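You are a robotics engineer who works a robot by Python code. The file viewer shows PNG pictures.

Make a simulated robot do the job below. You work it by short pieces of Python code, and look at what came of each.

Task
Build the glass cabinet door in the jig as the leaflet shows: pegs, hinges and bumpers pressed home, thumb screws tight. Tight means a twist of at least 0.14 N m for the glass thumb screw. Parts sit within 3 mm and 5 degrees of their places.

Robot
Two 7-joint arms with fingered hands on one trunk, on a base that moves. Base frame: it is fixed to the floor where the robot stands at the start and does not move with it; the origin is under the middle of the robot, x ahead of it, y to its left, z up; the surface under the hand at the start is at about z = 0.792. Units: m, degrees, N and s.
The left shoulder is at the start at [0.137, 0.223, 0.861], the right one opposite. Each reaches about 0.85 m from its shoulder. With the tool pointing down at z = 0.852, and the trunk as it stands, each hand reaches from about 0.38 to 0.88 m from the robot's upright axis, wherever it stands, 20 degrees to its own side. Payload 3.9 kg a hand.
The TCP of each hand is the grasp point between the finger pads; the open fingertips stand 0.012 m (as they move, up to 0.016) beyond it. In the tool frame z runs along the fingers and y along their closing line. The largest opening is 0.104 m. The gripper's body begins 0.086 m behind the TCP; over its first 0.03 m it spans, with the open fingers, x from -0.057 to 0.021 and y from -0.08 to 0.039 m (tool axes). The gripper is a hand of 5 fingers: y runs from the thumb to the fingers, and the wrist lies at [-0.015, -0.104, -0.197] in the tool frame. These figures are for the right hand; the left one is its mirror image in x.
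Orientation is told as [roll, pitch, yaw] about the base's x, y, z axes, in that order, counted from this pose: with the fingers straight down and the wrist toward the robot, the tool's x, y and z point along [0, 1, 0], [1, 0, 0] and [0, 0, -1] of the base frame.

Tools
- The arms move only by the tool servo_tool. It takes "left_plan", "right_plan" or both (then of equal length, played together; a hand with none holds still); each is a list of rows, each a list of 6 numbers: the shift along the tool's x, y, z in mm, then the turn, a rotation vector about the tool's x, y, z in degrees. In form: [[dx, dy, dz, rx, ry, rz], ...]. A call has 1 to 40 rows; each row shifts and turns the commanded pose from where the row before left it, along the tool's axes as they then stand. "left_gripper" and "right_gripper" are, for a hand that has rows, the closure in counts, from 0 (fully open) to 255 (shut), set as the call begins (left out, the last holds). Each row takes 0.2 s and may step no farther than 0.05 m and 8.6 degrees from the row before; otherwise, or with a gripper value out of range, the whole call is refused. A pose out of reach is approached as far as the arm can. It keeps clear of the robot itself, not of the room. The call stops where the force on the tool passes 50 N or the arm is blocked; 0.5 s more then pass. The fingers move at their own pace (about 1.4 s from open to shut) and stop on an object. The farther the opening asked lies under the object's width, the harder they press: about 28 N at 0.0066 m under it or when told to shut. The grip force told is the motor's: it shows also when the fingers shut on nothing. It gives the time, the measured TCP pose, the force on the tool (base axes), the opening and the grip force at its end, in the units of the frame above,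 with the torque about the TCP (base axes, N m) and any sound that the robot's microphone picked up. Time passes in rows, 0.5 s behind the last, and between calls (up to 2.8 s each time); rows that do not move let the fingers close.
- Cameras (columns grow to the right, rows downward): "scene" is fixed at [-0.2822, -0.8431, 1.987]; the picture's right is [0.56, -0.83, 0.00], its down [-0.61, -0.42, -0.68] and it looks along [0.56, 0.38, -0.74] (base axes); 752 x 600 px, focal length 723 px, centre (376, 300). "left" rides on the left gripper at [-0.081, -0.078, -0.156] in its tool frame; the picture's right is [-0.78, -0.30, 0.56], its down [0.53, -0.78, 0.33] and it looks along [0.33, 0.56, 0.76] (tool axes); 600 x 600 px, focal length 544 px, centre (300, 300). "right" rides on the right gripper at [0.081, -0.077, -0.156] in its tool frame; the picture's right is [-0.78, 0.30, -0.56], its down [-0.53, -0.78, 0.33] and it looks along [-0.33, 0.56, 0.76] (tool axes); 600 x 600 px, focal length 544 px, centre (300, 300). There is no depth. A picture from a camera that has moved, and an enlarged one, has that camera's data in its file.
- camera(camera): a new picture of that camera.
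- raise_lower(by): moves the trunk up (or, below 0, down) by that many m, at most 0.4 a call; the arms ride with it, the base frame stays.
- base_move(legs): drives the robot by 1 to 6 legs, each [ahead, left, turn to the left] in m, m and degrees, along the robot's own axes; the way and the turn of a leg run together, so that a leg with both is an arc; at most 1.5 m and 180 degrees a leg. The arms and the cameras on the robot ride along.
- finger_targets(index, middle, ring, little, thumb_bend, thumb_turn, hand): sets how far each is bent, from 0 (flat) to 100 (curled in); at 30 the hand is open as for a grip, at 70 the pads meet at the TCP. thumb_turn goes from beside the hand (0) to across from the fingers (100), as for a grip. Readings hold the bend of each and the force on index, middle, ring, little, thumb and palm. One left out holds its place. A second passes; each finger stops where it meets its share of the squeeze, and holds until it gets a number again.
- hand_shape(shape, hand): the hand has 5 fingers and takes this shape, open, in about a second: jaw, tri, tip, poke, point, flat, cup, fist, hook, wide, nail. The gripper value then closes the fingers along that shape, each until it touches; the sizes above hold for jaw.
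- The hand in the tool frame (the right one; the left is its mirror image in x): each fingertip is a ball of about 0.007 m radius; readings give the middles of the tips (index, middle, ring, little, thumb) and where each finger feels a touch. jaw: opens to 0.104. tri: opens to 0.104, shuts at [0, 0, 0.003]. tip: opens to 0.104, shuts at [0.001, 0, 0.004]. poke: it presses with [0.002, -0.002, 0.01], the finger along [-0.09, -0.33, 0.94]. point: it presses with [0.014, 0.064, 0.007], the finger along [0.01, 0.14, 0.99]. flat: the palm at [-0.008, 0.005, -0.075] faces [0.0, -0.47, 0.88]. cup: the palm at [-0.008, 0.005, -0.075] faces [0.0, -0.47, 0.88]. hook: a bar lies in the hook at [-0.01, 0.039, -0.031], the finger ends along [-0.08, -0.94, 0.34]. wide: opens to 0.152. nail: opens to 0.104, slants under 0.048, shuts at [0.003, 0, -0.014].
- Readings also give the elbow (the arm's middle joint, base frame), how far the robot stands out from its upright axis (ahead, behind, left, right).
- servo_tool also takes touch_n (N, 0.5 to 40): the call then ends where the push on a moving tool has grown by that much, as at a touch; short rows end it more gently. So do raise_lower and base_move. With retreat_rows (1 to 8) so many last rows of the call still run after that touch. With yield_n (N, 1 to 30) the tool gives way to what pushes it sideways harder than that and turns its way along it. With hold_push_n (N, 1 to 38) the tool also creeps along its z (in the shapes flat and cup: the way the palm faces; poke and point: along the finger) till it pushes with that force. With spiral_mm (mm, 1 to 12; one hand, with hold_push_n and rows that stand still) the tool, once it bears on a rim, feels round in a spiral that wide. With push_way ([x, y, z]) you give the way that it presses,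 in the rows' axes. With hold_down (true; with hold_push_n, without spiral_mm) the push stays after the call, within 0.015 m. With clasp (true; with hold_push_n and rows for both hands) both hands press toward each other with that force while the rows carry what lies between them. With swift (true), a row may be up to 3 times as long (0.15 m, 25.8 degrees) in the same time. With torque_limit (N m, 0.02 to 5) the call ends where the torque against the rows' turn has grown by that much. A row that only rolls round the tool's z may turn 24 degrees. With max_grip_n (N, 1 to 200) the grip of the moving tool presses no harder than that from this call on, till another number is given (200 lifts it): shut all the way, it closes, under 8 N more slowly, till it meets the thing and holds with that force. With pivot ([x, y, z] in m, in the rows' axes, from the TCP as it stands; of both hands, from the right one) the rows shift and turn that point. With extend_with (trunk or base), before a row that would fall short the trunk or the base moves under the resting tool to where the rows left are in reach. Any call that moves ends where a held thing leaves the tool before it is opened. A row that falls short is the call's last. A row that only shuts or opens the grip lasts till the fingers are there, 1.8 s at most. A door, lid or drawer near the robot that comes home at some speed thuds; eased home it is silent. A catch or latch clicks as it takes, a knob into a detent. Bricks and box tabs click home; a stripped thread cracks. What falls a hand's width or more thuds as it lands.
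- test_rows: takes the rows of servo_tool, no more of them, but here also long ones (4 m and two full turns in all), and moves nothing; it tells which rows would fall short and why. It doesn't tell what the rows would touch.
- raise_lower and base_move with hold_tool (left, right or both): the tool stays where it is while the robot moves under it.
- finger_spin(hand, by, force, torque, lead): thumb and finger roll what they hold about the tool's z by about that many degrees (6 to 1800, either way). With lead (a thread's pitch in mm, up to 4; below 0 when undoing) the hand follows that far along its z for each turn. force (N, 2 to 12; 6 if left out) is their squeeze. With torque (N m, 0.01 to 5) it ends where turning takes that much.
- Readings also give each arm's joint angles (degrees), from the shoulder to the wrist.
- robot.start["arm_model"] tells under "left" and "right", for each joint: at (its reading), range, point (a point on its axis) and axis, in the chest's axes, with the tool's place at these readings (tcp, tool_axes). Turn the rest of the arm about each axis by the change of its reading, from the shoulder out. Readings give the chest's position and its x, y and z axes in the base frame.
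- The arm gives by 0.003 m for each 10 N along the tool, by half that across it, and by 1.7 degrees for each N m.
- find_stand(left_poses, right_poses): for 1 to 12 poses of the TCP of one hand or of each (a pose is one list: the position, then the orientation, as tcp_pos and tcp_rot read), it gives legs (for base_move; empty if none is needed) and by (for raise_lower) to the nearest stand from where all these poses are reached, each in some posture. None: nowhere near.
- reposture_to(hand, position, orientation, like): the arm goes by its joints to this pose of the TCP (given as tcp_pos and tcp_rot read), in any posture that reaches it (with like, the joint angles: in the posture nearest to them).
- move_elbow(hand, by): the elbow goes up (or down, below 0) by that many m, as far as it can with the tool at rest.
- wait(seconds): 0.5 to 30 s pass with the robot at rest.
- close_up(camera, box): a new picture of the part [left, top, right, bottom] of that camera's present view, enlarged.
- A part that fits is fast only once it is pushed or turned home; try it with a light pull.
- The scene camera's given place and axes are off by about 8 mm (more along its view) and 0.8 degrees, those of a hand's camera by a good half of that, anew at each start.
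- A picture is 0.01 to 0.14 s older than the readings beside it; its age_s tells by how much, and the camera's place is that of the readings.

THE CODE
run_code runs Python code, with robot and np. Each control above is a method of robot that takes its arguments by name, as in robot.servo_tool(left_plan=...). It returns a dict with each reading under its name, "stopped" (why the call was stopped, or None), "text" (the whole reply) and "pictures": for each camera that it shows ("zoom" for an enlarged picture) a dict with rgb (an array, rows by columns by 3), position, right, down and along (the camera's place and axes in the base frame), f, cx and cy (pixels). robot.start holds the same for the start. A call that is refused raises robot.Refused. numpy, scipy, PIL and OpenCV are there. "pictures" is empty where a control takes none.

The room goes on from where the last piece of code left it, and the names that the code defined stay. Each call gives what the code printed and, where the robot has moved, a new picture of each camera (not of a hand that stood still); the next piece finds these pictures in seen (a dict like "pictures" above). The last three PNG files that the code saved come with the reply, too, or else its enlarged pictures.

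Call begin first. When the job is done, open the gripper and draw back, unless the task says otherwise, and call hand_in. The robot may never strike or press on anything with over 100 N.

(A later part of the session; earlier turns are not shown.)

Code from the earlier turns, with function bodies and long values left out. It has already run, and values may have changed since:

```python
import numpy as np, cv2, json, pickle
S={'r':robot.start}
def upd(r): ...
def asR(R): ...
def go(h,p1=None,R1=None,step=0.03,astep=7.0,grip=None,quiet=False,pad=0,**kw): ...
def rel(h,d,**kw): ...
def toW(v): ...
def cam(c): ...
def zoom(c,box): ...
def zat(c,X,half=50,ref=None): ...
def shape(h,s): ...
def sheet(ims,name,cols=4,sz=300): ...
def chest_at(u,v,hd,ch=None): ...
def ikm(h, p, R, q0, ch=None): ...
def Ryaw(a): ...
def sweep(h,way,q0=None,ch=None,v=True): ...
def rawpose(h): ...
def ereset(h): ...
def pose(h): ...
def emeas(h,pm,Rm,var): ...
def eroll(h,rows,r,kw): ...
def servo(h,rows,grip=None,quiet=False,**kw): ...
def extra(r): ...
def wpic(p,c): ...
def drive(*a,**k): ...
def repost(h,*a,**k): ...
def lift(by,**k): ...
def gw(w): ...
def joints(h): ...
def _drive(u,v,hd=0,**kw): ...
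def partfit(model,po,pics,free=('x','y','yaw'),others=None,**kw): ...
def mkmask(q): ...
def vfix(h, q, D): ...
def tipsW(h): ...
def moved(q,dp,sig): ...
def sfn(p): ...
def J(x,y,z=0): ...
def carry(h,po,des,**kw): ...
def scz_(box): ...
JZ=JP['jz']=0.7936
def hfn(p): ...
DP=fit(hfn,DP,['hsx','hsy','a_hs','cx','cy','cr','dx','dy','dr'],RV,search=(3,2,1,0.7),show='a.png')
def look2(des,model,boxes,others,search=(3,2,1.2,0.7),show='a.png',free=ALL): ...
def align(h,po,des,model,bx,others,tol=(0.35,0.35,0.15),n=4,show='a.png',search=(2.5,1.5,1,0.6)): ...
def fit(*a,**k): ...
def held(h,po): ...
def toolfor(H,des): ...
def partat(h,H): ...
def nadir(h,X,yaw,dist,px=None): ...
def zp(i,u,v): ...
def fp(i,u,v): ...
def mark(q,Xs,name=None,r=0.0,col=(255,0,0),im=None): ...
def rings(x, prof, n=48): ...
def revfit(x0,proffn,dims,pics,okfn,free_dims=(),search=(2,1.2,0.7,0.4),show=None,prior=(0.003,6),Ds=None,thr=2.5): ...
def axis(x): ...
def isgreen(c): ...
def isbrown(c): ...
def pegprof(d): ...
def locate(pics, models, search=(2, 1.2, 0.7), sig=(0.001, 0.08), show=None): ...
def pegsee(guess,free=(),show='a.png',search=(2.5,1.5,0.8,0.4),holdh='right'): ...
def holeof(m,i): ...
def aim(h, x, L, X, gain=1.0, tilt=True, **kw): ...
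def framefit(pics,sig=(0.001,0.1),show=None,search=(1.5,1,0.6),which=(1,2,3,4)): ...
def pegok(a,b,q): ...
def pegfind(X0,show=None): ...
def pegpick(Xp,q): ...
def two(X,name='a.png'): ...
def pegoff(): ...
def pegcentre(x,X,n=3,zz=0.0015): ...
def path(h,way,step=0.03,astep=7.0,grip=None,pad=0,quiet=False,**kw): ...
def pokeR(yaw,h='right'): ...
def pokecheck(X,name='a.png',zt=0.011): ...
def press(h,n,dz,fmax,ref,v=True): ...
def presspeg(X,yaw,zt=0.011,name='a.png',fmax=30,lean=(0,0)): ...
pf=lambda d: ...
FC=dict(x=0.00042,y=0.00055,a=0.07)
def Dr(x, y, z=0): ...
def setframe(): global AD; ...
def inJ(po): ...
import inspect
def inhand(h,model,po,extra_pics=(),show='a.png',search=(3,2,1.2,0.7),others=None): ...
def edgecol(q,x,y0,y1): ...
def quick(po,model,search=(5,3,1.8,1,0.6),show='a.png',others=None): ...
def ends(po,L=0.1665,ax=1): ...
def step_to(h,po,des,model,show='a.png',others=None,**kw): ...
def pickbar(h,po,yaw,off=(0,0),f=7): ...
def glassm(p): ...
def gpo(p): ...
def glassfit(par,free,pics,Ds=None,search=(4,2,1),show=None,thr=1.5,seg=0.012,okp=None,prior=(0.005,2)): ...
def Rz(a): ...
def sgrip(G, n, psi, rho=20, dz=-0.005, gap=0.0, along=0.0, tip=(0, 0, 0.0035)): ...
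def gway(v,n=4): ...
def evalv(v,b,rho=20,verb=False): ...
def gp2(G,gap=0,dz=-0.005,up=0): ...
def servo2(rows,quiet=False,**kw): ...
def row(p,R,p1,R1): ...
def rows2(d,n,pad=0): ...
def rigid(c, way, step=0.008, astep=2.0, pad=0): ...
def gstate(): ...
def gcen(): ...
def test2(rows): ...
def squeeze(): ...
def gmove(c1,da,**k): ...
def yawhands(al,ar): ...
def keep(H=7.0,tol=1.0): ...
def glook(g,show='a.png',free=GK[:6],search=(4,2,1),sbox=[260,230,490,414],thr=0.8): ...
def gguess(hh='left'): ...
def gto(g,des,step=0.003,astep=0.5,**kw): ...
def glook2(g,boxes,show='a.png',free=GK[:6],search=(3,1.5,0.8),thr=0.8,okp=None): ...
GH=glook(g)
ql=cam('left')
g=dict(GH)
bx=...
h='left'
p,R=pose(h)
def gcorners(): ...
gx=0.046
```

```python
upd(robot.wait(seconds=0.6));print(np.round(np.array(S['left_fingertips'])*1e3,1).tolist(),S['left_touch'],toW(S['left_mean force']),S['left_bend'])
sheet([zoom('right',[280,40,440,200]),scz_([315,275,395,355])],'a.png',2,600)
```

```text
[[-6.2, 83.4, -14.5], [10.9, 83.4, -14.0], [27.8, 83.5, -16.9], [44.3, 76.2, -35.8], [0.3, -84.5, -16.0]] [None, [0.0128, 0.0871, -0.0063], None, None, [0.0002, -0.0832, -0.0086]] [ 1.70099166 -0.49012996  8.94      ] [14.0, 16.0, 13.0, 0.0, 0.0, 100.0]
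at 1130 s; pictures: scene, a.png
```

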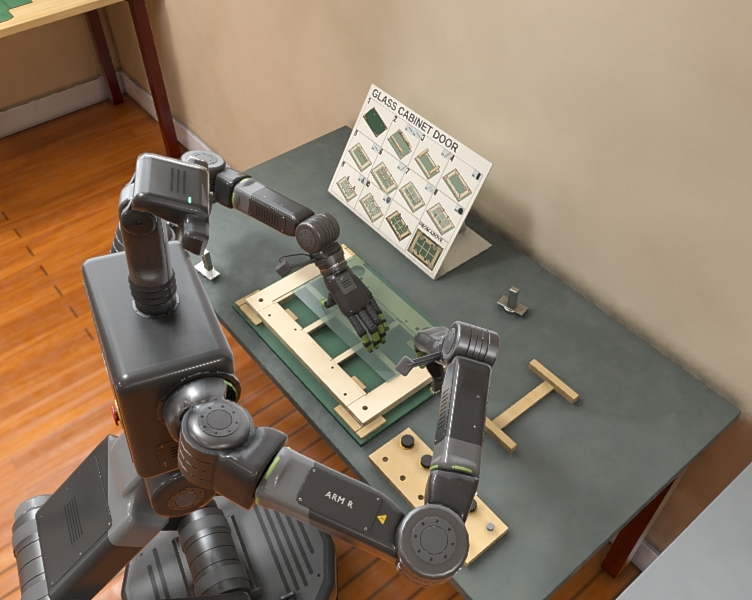

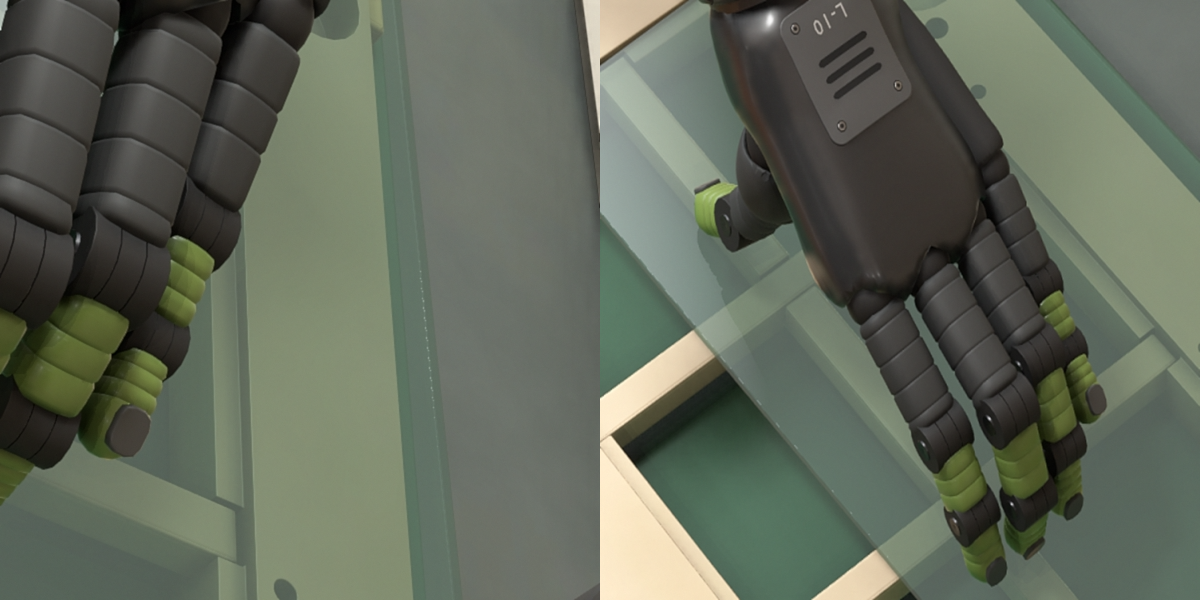

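```python
rel(h,[0,0,0.03],step=0.005,quiet=True)
r=upd(robot.finger_targets(index=0,middle=0,ring=0,little=0,hand='left'))
upd(robot.wait(seconds=0.5))
print(np.round(np.array(S['left_fingertips'])*1e3,1).tolist(),S['left_bend'])
sheet([zoom('right',[280,20,460,200]),scz_([315,260,415,360])],'a.png',2,600)
```

```text
[[-11.4, 95.9, -25.3], [10.6, 102.7, -15.8], [31.6, 97.1, -24.0], [53.5, 76.8, -37.2], [0.3, -84.5, -16.0]] [0.0, 3.0, 0.0, 0.0, 0.0, 100.0]
at 1134 s; pictures: scene, left, a.png
```

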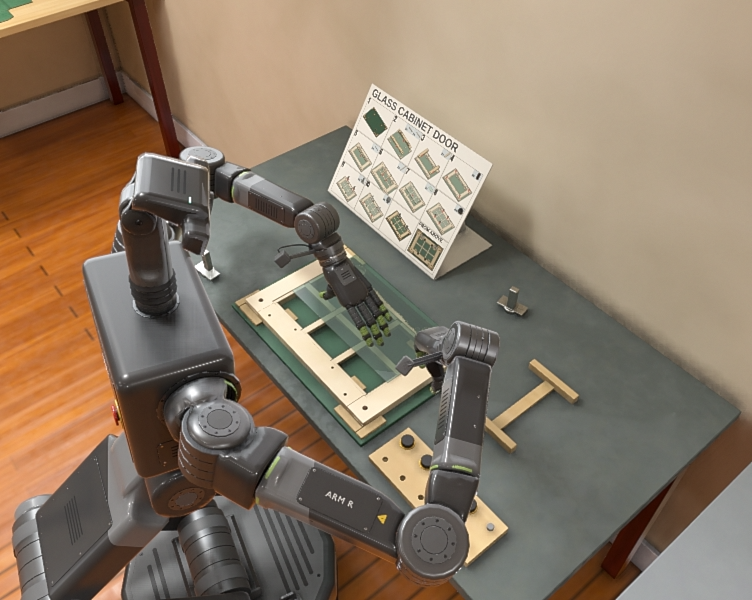

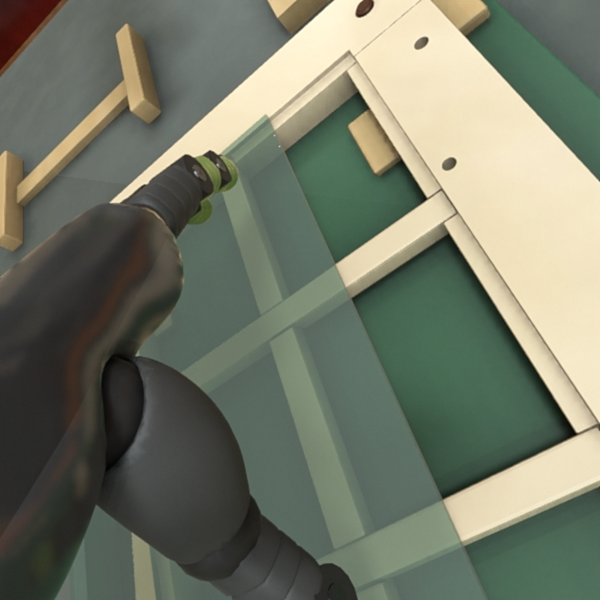

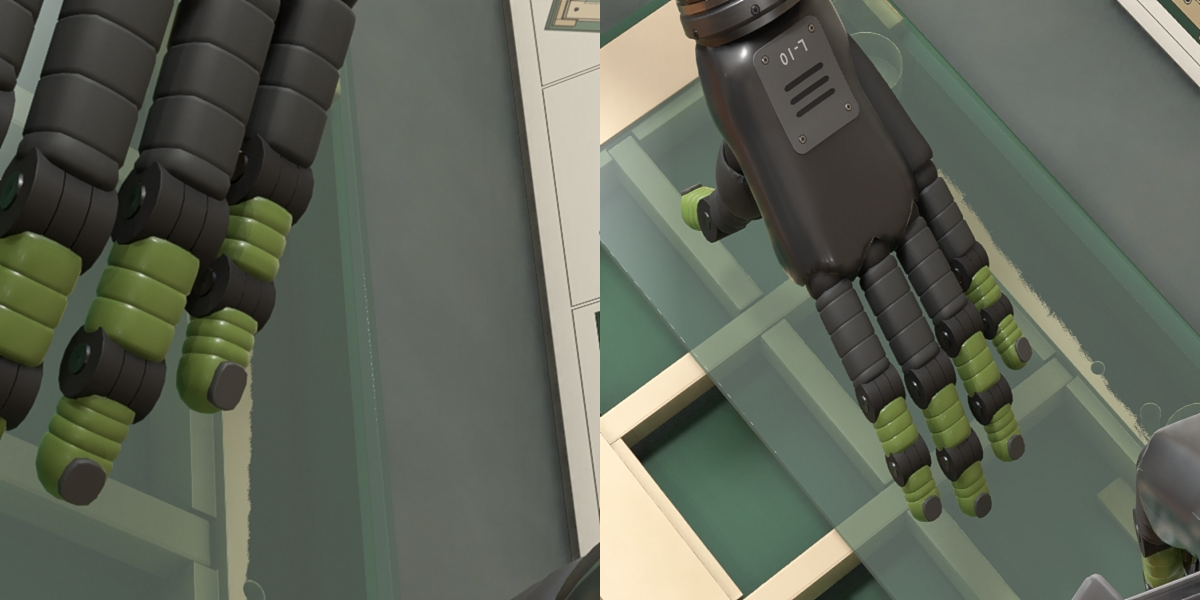

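```python
go(h,Dr(-0.002,0.008,0.0125+0.006),[0,0,-90.5],step=0.008,pad=1,quiet=True)
r=rel(h,[0,0,-0.012],step=0.001,touch_n=4);print(S['left_touch'])
r=servo(h,[[0]*6]*8,hold_push_n=10);print(S['left_touch'])
p,R=pose(h)
r=go(h,p+[-0.012,0.003,0],Rz(-0.5)@R,step=0.001,hold_push_n=10,pad=3);print(np.round(np.array(S['left_fingertips'])*1e3,1)[[1,4]].tolist(),toW(S['left_mean force']))
gx=0.046;gcorners()
```

```text
L p=[0.5762, -0.0633, 0.8031] rot=[0.0, 0.6, -90.9] F=[0.1, 0.0, 1.1] T=[0.12, -0.04, 0.01] w=0.1653 g=0.9 ff=[0.0, 0.4, 0.1, 0.0, 1.7, 0.0] STOP:stopped in row 12 (left hand): the force on the tool changed by as much as was asked; the commanded pose now lies on the row's line, as far along as the tool got stopped in row 12 (left hand): the force on the tool changed by as much as was asked; the commanded pose now lies on the row's line, as far along as the tool got
[None, [0.0108, 0.1068, -0.0133], None, None, [-0.0002, -0.084, -0.009]]
L p=[0.5764, -0.063, 0.8028] rot=[0.1, 0.6, -90.9] F=[1.0, 0.2, 2.4] T=[0.21, -0.0, 0.01] w=0.1653 g=0.9 ff=[0.0, 0.0, 0.1, 0.0, 2.0, 0.0] STOP:stopped in row 3 (left hand): the held thing left the tool; the commanded pose is now the measured one stopped in row 3 (left hand): the held thing left the tool; the commanded pose is now the measured one
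[None, None, None, None, [0.0006, -0.0841, -0.0093]]
L p=[0.5667, -0.0608, 0.8017] rot=[0.6, 0.9, -91.4] F=[4.5, -2.8, 10.1] T=[0.63, -0.04, -0.22] w=0.1654 g=4.5 ff=[0.0, 1.3, 0.1, 0.1, 8.8, 0.1]  
[[8.3, 106.2, -20.1], [5.2, -84.0, -16.8]] [ 4.58782951 -2.86646479 10.3       ]
at 1142 s; pictures: scene, left, a.png
```

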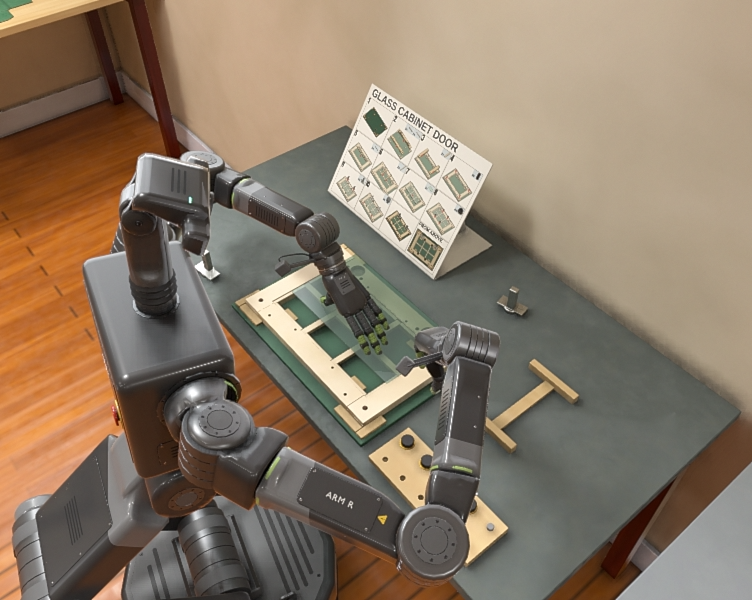

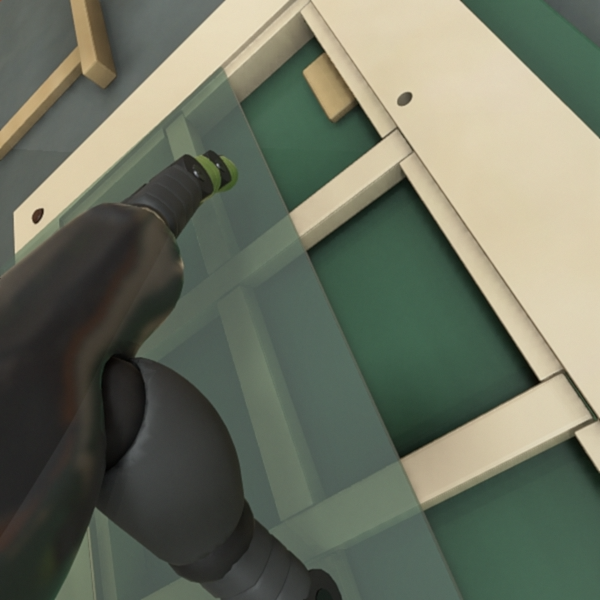

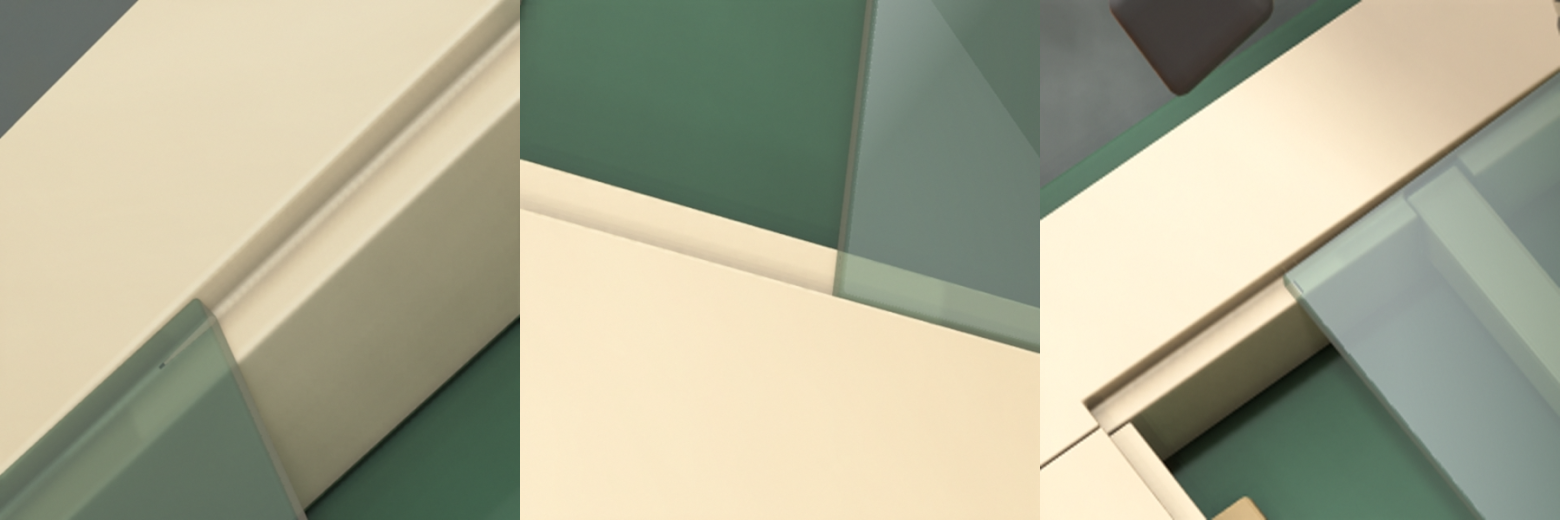

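```python
rel(h,[0.004,-0.002,0.0],step=0.002,quiet=True);rel(h,[0,0,0.025],step=0.005,quiet=True)
rel('right',[0,-0.04,0.03],quiet=True)
R=asR([0,-4,-90.5]);th=np.array([0.0003,-0.0845,-0.016]);print(R@th,R@np.array([0.0106,0.1027,-0.0158]))
c=Dr(0.0,0.0,0.0215+0.007)
go(h,c-R@th+[0,0,0.02],R,step=0.02,quiet=True);go(h,c-R@th+[0,0,0.003],R,step=0.008,pad=1,quiet=True)
r=rel(h,[0,0,-0.010],step=0.001,touch_n=4);print(S['left_touch'])
r=servo(h,[[0]*6]*8,hold_push_n=9);print(S['left_touch'])
p,R=pose(h)
r=go(h,p+[-0.020,0.0002,0],R,step=0.0015,hold_push_n=9,pad=3);print(np.round(np.array(S['left_fingertips'])*1e3,1)[[1,4]].tolist(),toW(S['left_mean force']))
gx=0.042;gcorners()
```

```text
L p=[0.5693, -0.0622, 0.8046] rot=[-0.2, 0.4, -91.4] F=[0.1, 0.4, 0.0] T=[0.02, -0.02, 0.0] w=0.1652 g=0.0 ff=[0.1, 0.0, 0.0, 0.1, 0.1, 0.0] STOP:stopped in row 4 (left hand): the held thing left the tool; the commanded pose is now the measured one stopped in row 4 (left hand): the held thing left the tool; the commanded pose is now the measured one
[0.00104532 0.0854044  0.0100666 ] [ 0.00971518 -0.10143632  0.0229255 ]
L p=[0.5775, -0.1562, 0.8066] rot=[0.0, -3.8, -90.4] F=[-0.3, -1.4, 3.9] T=[0.26, 0.02, 0.0] w=0.1653 g=2.2 ff=[0.0, 0.1, 0.0, 0.0, 3.5, 0.0]  
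[None, None, None, None, [0.0001, -0.083, -0.0086]]
L p=[0.5777, -0.1576, 0.8072] rot=[0.3, -3.0, -90.4] F=[1.1, -1.3, 9.0] T=[0.79, -0.01, -0.01] w=0.1657 g=4.7 ff=[0.0, 0.1, 0.0, 0.0, 9.3, 0.1]  
[None, None, None, None, [0.0001, -0.085, -0.0105]]
L p=[0.5606, -0.1568, 0.8065] rot=[0.5, -2.9, -91.3] F=[5.7, -0.1, 9.0] T=[0.73, -0.06, -0.44] w=0.1657 g=4.2 ff=[0.1, 0.1, 0.1, 0.1, 8.5, 0.0]  
[[9.3, 105.2, -18.1], [6.6, -84.1, -15.4]] [ 5.0494244  -0.05013204  8.87      ]
at 1155 s; pictures: scene, right, left, a.png
```

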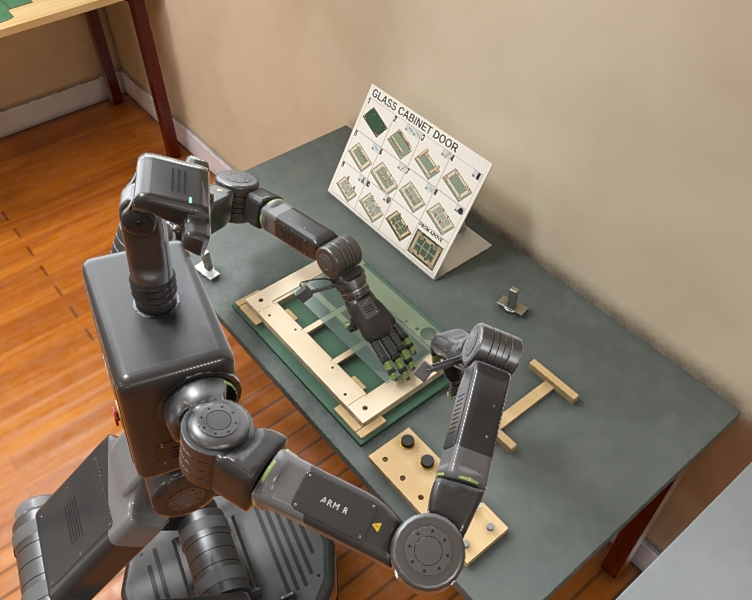

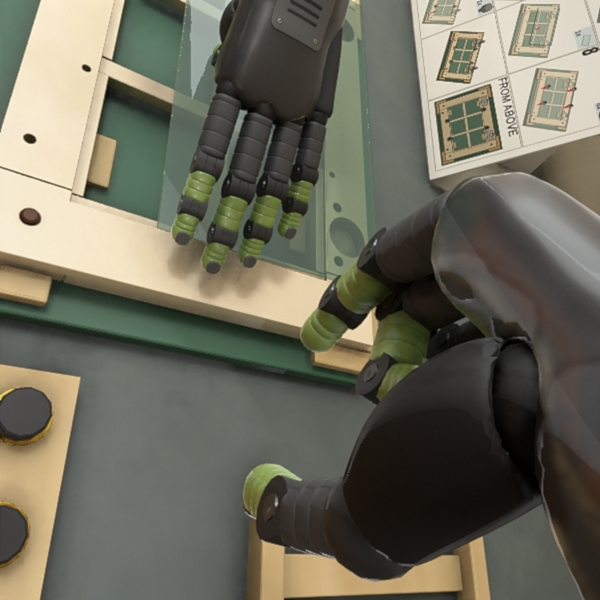

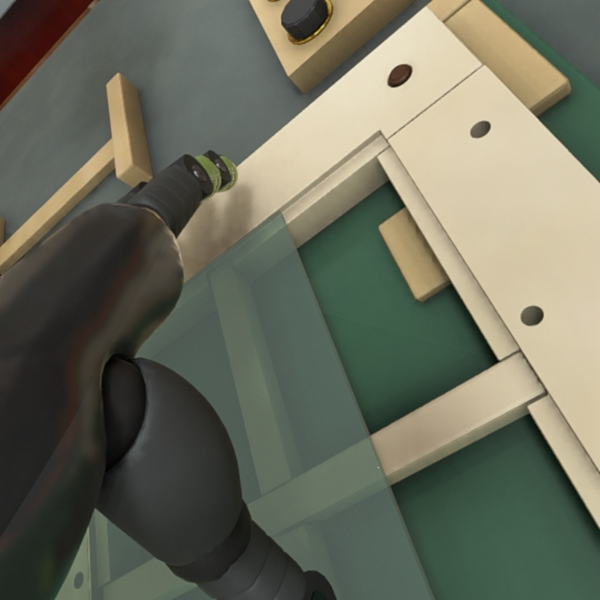

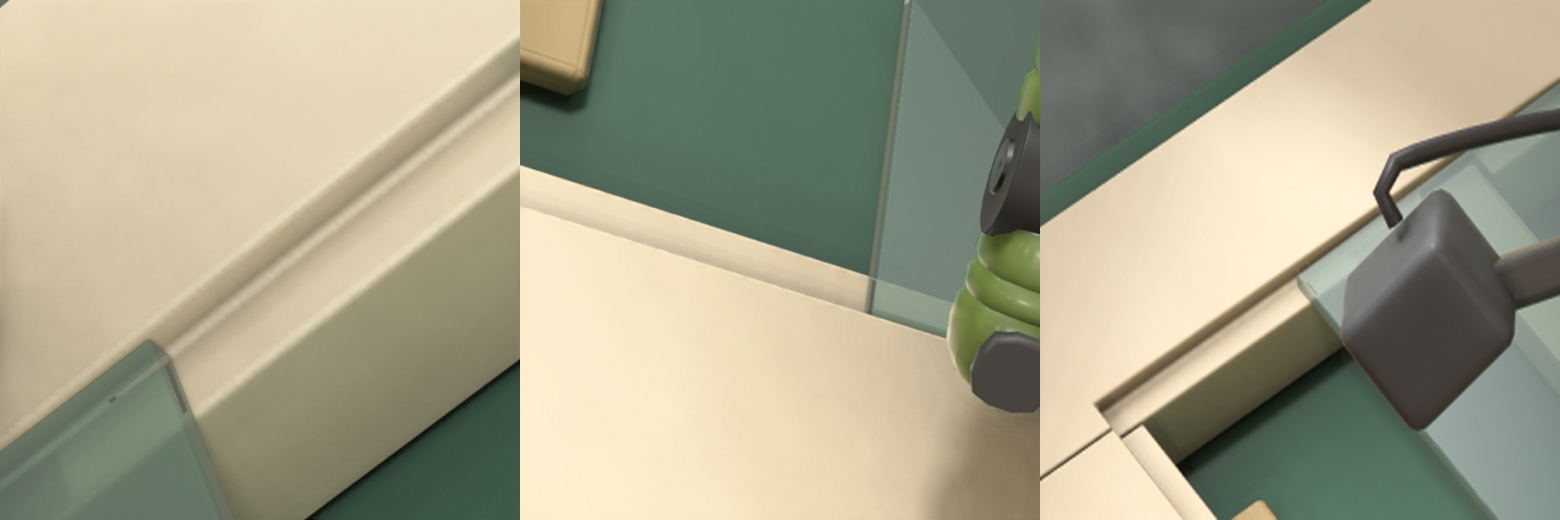

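```python
rel(h,[0.005,0,0.002],step=0.002,quiet=True);rel(h,[0,0,0.025],step=0.005,quiet=True)
R=asR([0,-4,-90.5])
def thumbat(x,z): 
    c=Dr(x,0.0,0)-R@th;c[2]=z;return c
path(h,[(thumbat(0.158,0.83),R),(thumbat(0.158,0.8073),R)],step=0.015,pad=2)
r=go(h,thumbat(0.125,0.8073),R,step=0.0015,touch_n=7,pad=3);print(S['left_touch'],np.round(np.array(S['left_fingertips'])*1e3,1)[[4]].tolist(),toW(S['left_mean force']))
gx=0.03;gcorners()
```

```text
L p=[0.7355, -0.1582, 0.8076] rot=[0.2, -4.0, -90.6] F=[0.3, 1.3, -0.8] T=[0.02, -0.01, 0.03] w=0.1651 g=0.0 ff=[0.0, 0.0, 0.0, 0.0, 0.0, 0.1]  
L p=[0.7043, -0.1567, 0.8106] rot=[-0.2, -4.0, -90.6] F=[2.0, -0.3, 2.6] T=[0.14, 0.01, -0.23] w=0.1651 g=1.7 ff=[0.0, 0.0, 0.1, 0.0, 3.2, 0.0]  
[None, None, None, None, [-0.0014, -0.0841, -0.0111]] [[3.5, -85.0, -15.0]] [ 1.97855282 -0.58739148  1.96      ]
at 1166 s; pictures: scene, left, a.png
```

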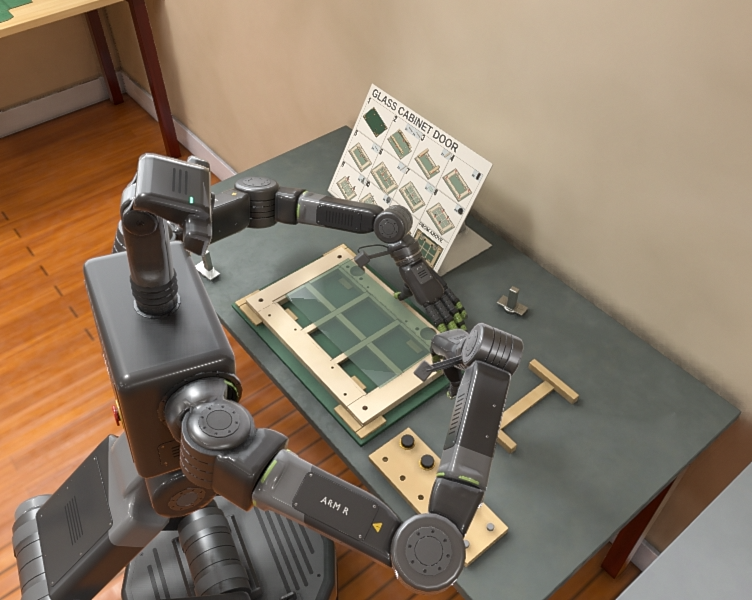

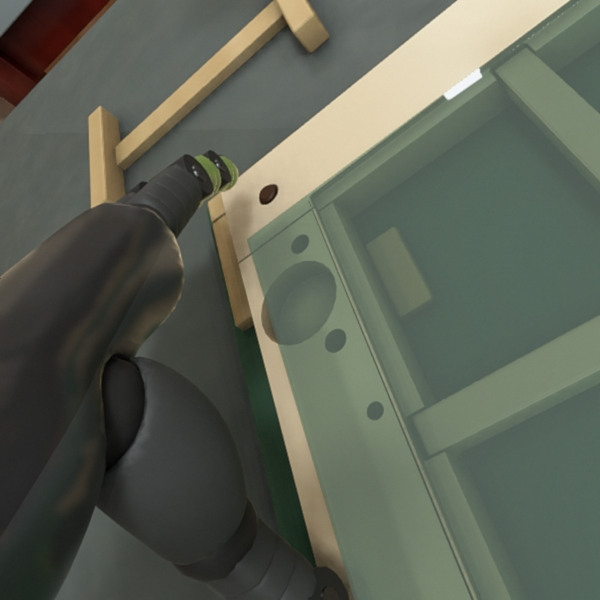

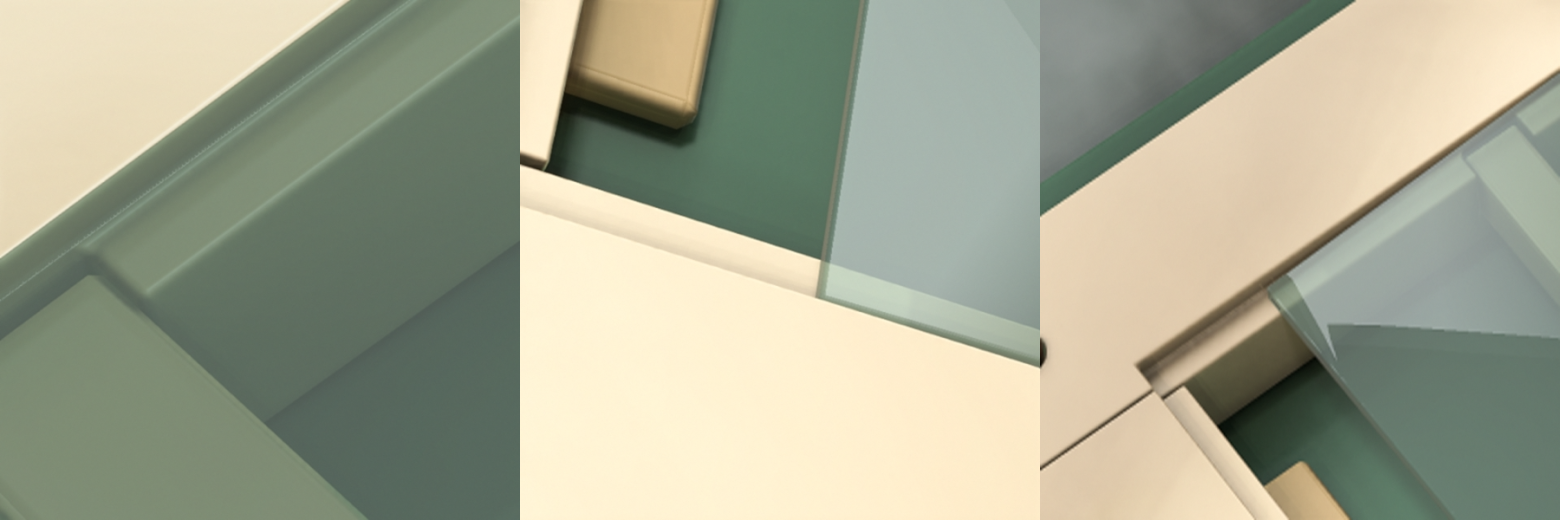

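```python
rel(h,[0.006,0,0],step=0.002,quiet=True)
r=rel(h,[0,0,-0.008],step=0.001,touch_n=3);print(S['left_touch'])
p,R=pose(h)
r=go(h,p+[-0.026,0.0002,0],R,step=0.0015,hold_push_n=3.5,push_way=[0,0,1],pad=3);print(S['left_touch'],np.round(np.array(S['left_fingertips'])*1e3,1)[[4]].tolist(),toW(S['left_mean force']))
gx=0.018;gcorners()
```

```text
L p=[0.7103, -0.1575, 0.8081] rot=[-0.2, -3.5, -90.3] F=[-0.2, -0.1, 2.4] T=[0.16, 0.0, 0.03] w=0.1652 g=1.1 ff=[0.0, 0.1, 0.0, 0.0, 2.0, 0.1] STOP:stopped in row 5 (left hand): the force on the tool changed by as much as was asked; the commanded pose now lies on the row's line, as far along as the tool got stopped in row 5 (left hand): the force on the tool changed by as much as was asked; the commanded pose now lies on the row's line, as far along as the tool got
[None, None, None, None, [-0.0007, -0.0838, -0.0088]]
L p=[0.6859, -0.1551, 0.8064] rot=[-0.1, -3.2, -90.7] F=[2.6, -0.2, 3.9] T=[0.28, -0.0, -0.3] w=0.1656 g=2.4 ff=[0.0, 0.1, 0.1, 0.2, 4.7, 0.0]  
[None, None, None, None, [0.001, -0.0837, -0.0108]] [[3.8, -83.3, -16.7]] [ 2.75548439 -0.03171412  3.86      ]
at 1173 s; pictures: scene, left, a.png
```

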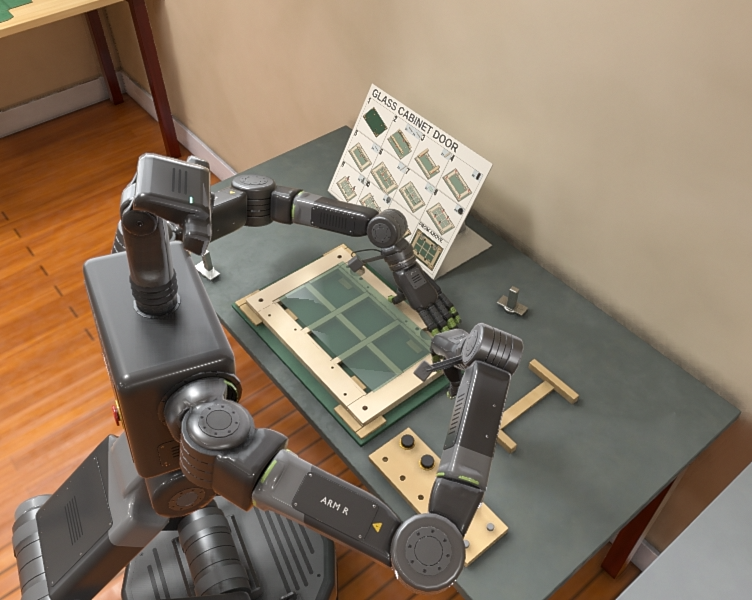

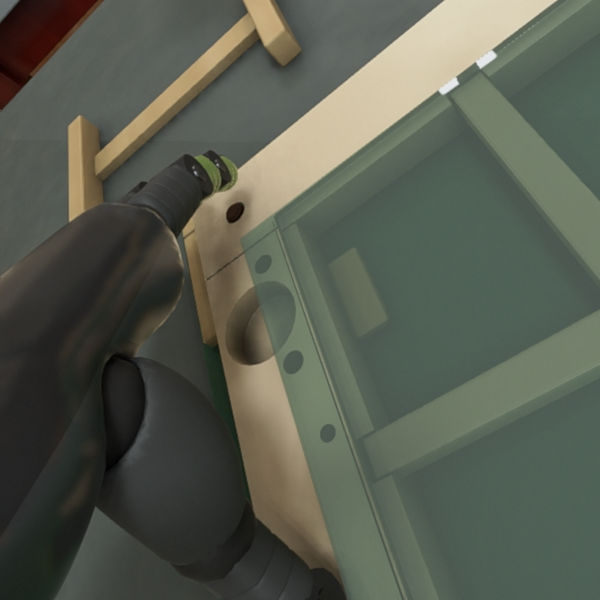

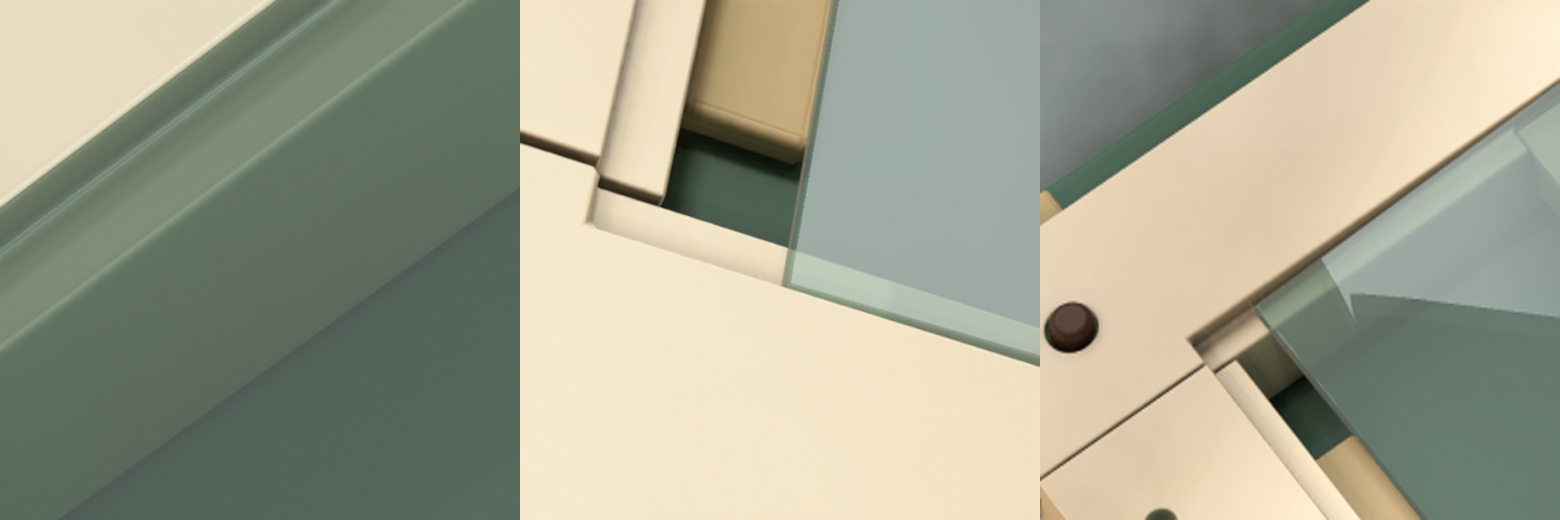

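```python
p,R=pose(h)
r=go(h,p+[-0.021,0.0002,0],R,step=0.001,hold_push_n=3.5,push_way=[0,0,1],pad=3);print(S['left_touch'],np.round(np.array(S['left_fingertips'])*1e3,1)[[4]].tolist(),toW(S['left_mean force']))
gx=0.003;gcorners()
```

```text
L p=[0.6639, -0.1555, 0.8062] rot=[-0.2, -3.7, -90.8] F=[1.3, -0.2, 2.9] T=[0.25, -0.04, -0.16] w=0.1655 g=1.6 ff=[0.0, 0.0, 0.0, 0.0, 3.1, 0.0]  
[None, None, None, None, [0.002, -0.0838, -0.01]] [[1.2, -84.0, -15.3]] [ 1.6308082  -0.35420983  3.01      ]
at 1178 s; pictures: scene, left, a.png
```

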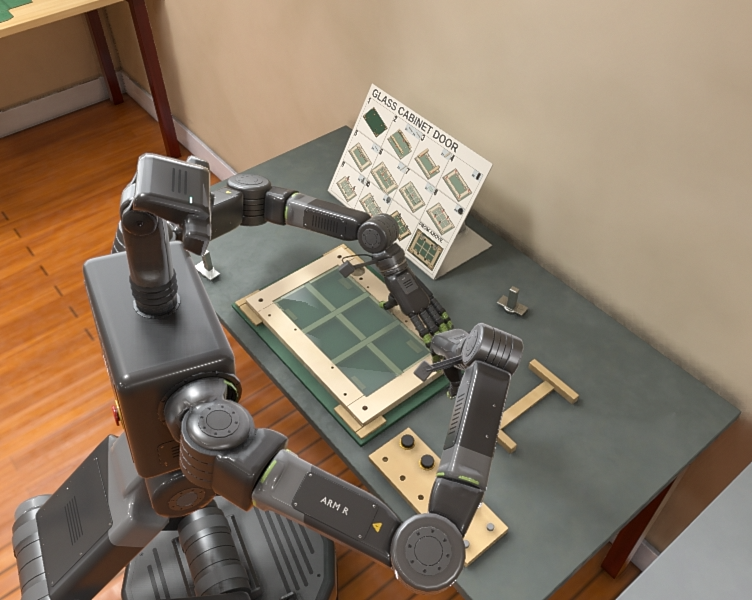

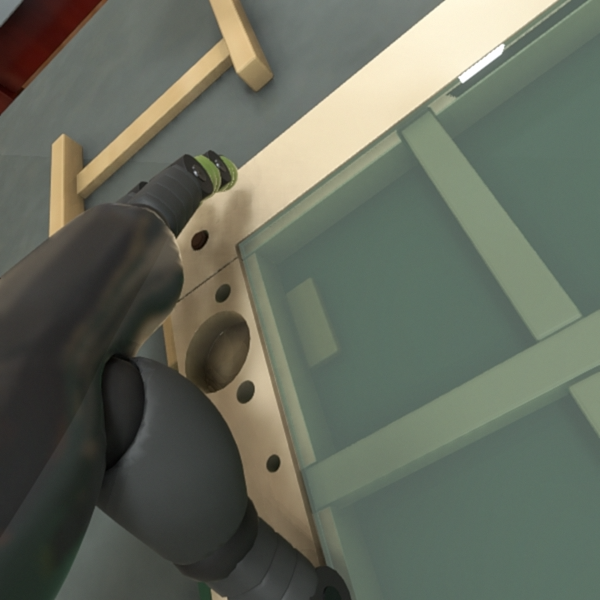

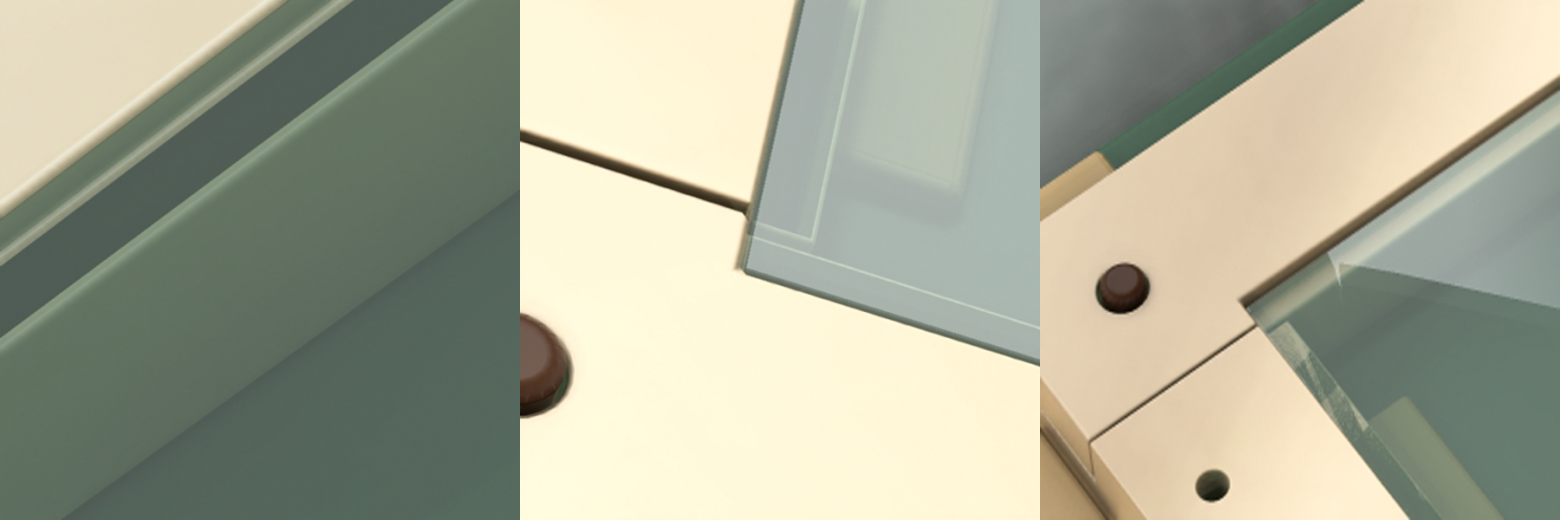

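```python
rel(h,[0,0,0.05],step=0.008,quiet=True)
go(h,[0.60,0.05,0.93],[0,0,-60],quiet=True);shape(h,'tri')
ql=cam('left');qr=cam('right');qs=cam('scene')
ims=[zat('scene',Dr(sx*0.09,sy*0.165,0.018),18,qs) for sx,sy in((1,1),(-1,1),(-1,-1))]+[zat('left',Dr(0.09,-0.165,0.018),40,ql),zat('left',Dr(-0.09,0.0,0.018),50,ql),zat('right',Dr(0.09,-0.05,0.018),50,qr)]
sheet(ims,'a.png',3,520)
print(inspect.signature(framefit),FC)
```

```text
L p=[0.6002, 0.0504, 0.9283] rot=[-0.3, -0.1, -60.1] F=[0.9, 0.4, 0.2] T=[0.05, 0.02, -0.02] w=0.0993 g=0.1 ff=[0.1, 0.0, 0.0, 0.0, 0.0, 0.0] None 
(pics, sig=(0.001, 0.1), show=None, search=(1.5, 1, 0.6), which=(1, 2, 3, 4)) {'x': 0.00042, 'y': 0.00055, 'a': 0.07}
at 1183 s; pictures: scene, left, a.png
```

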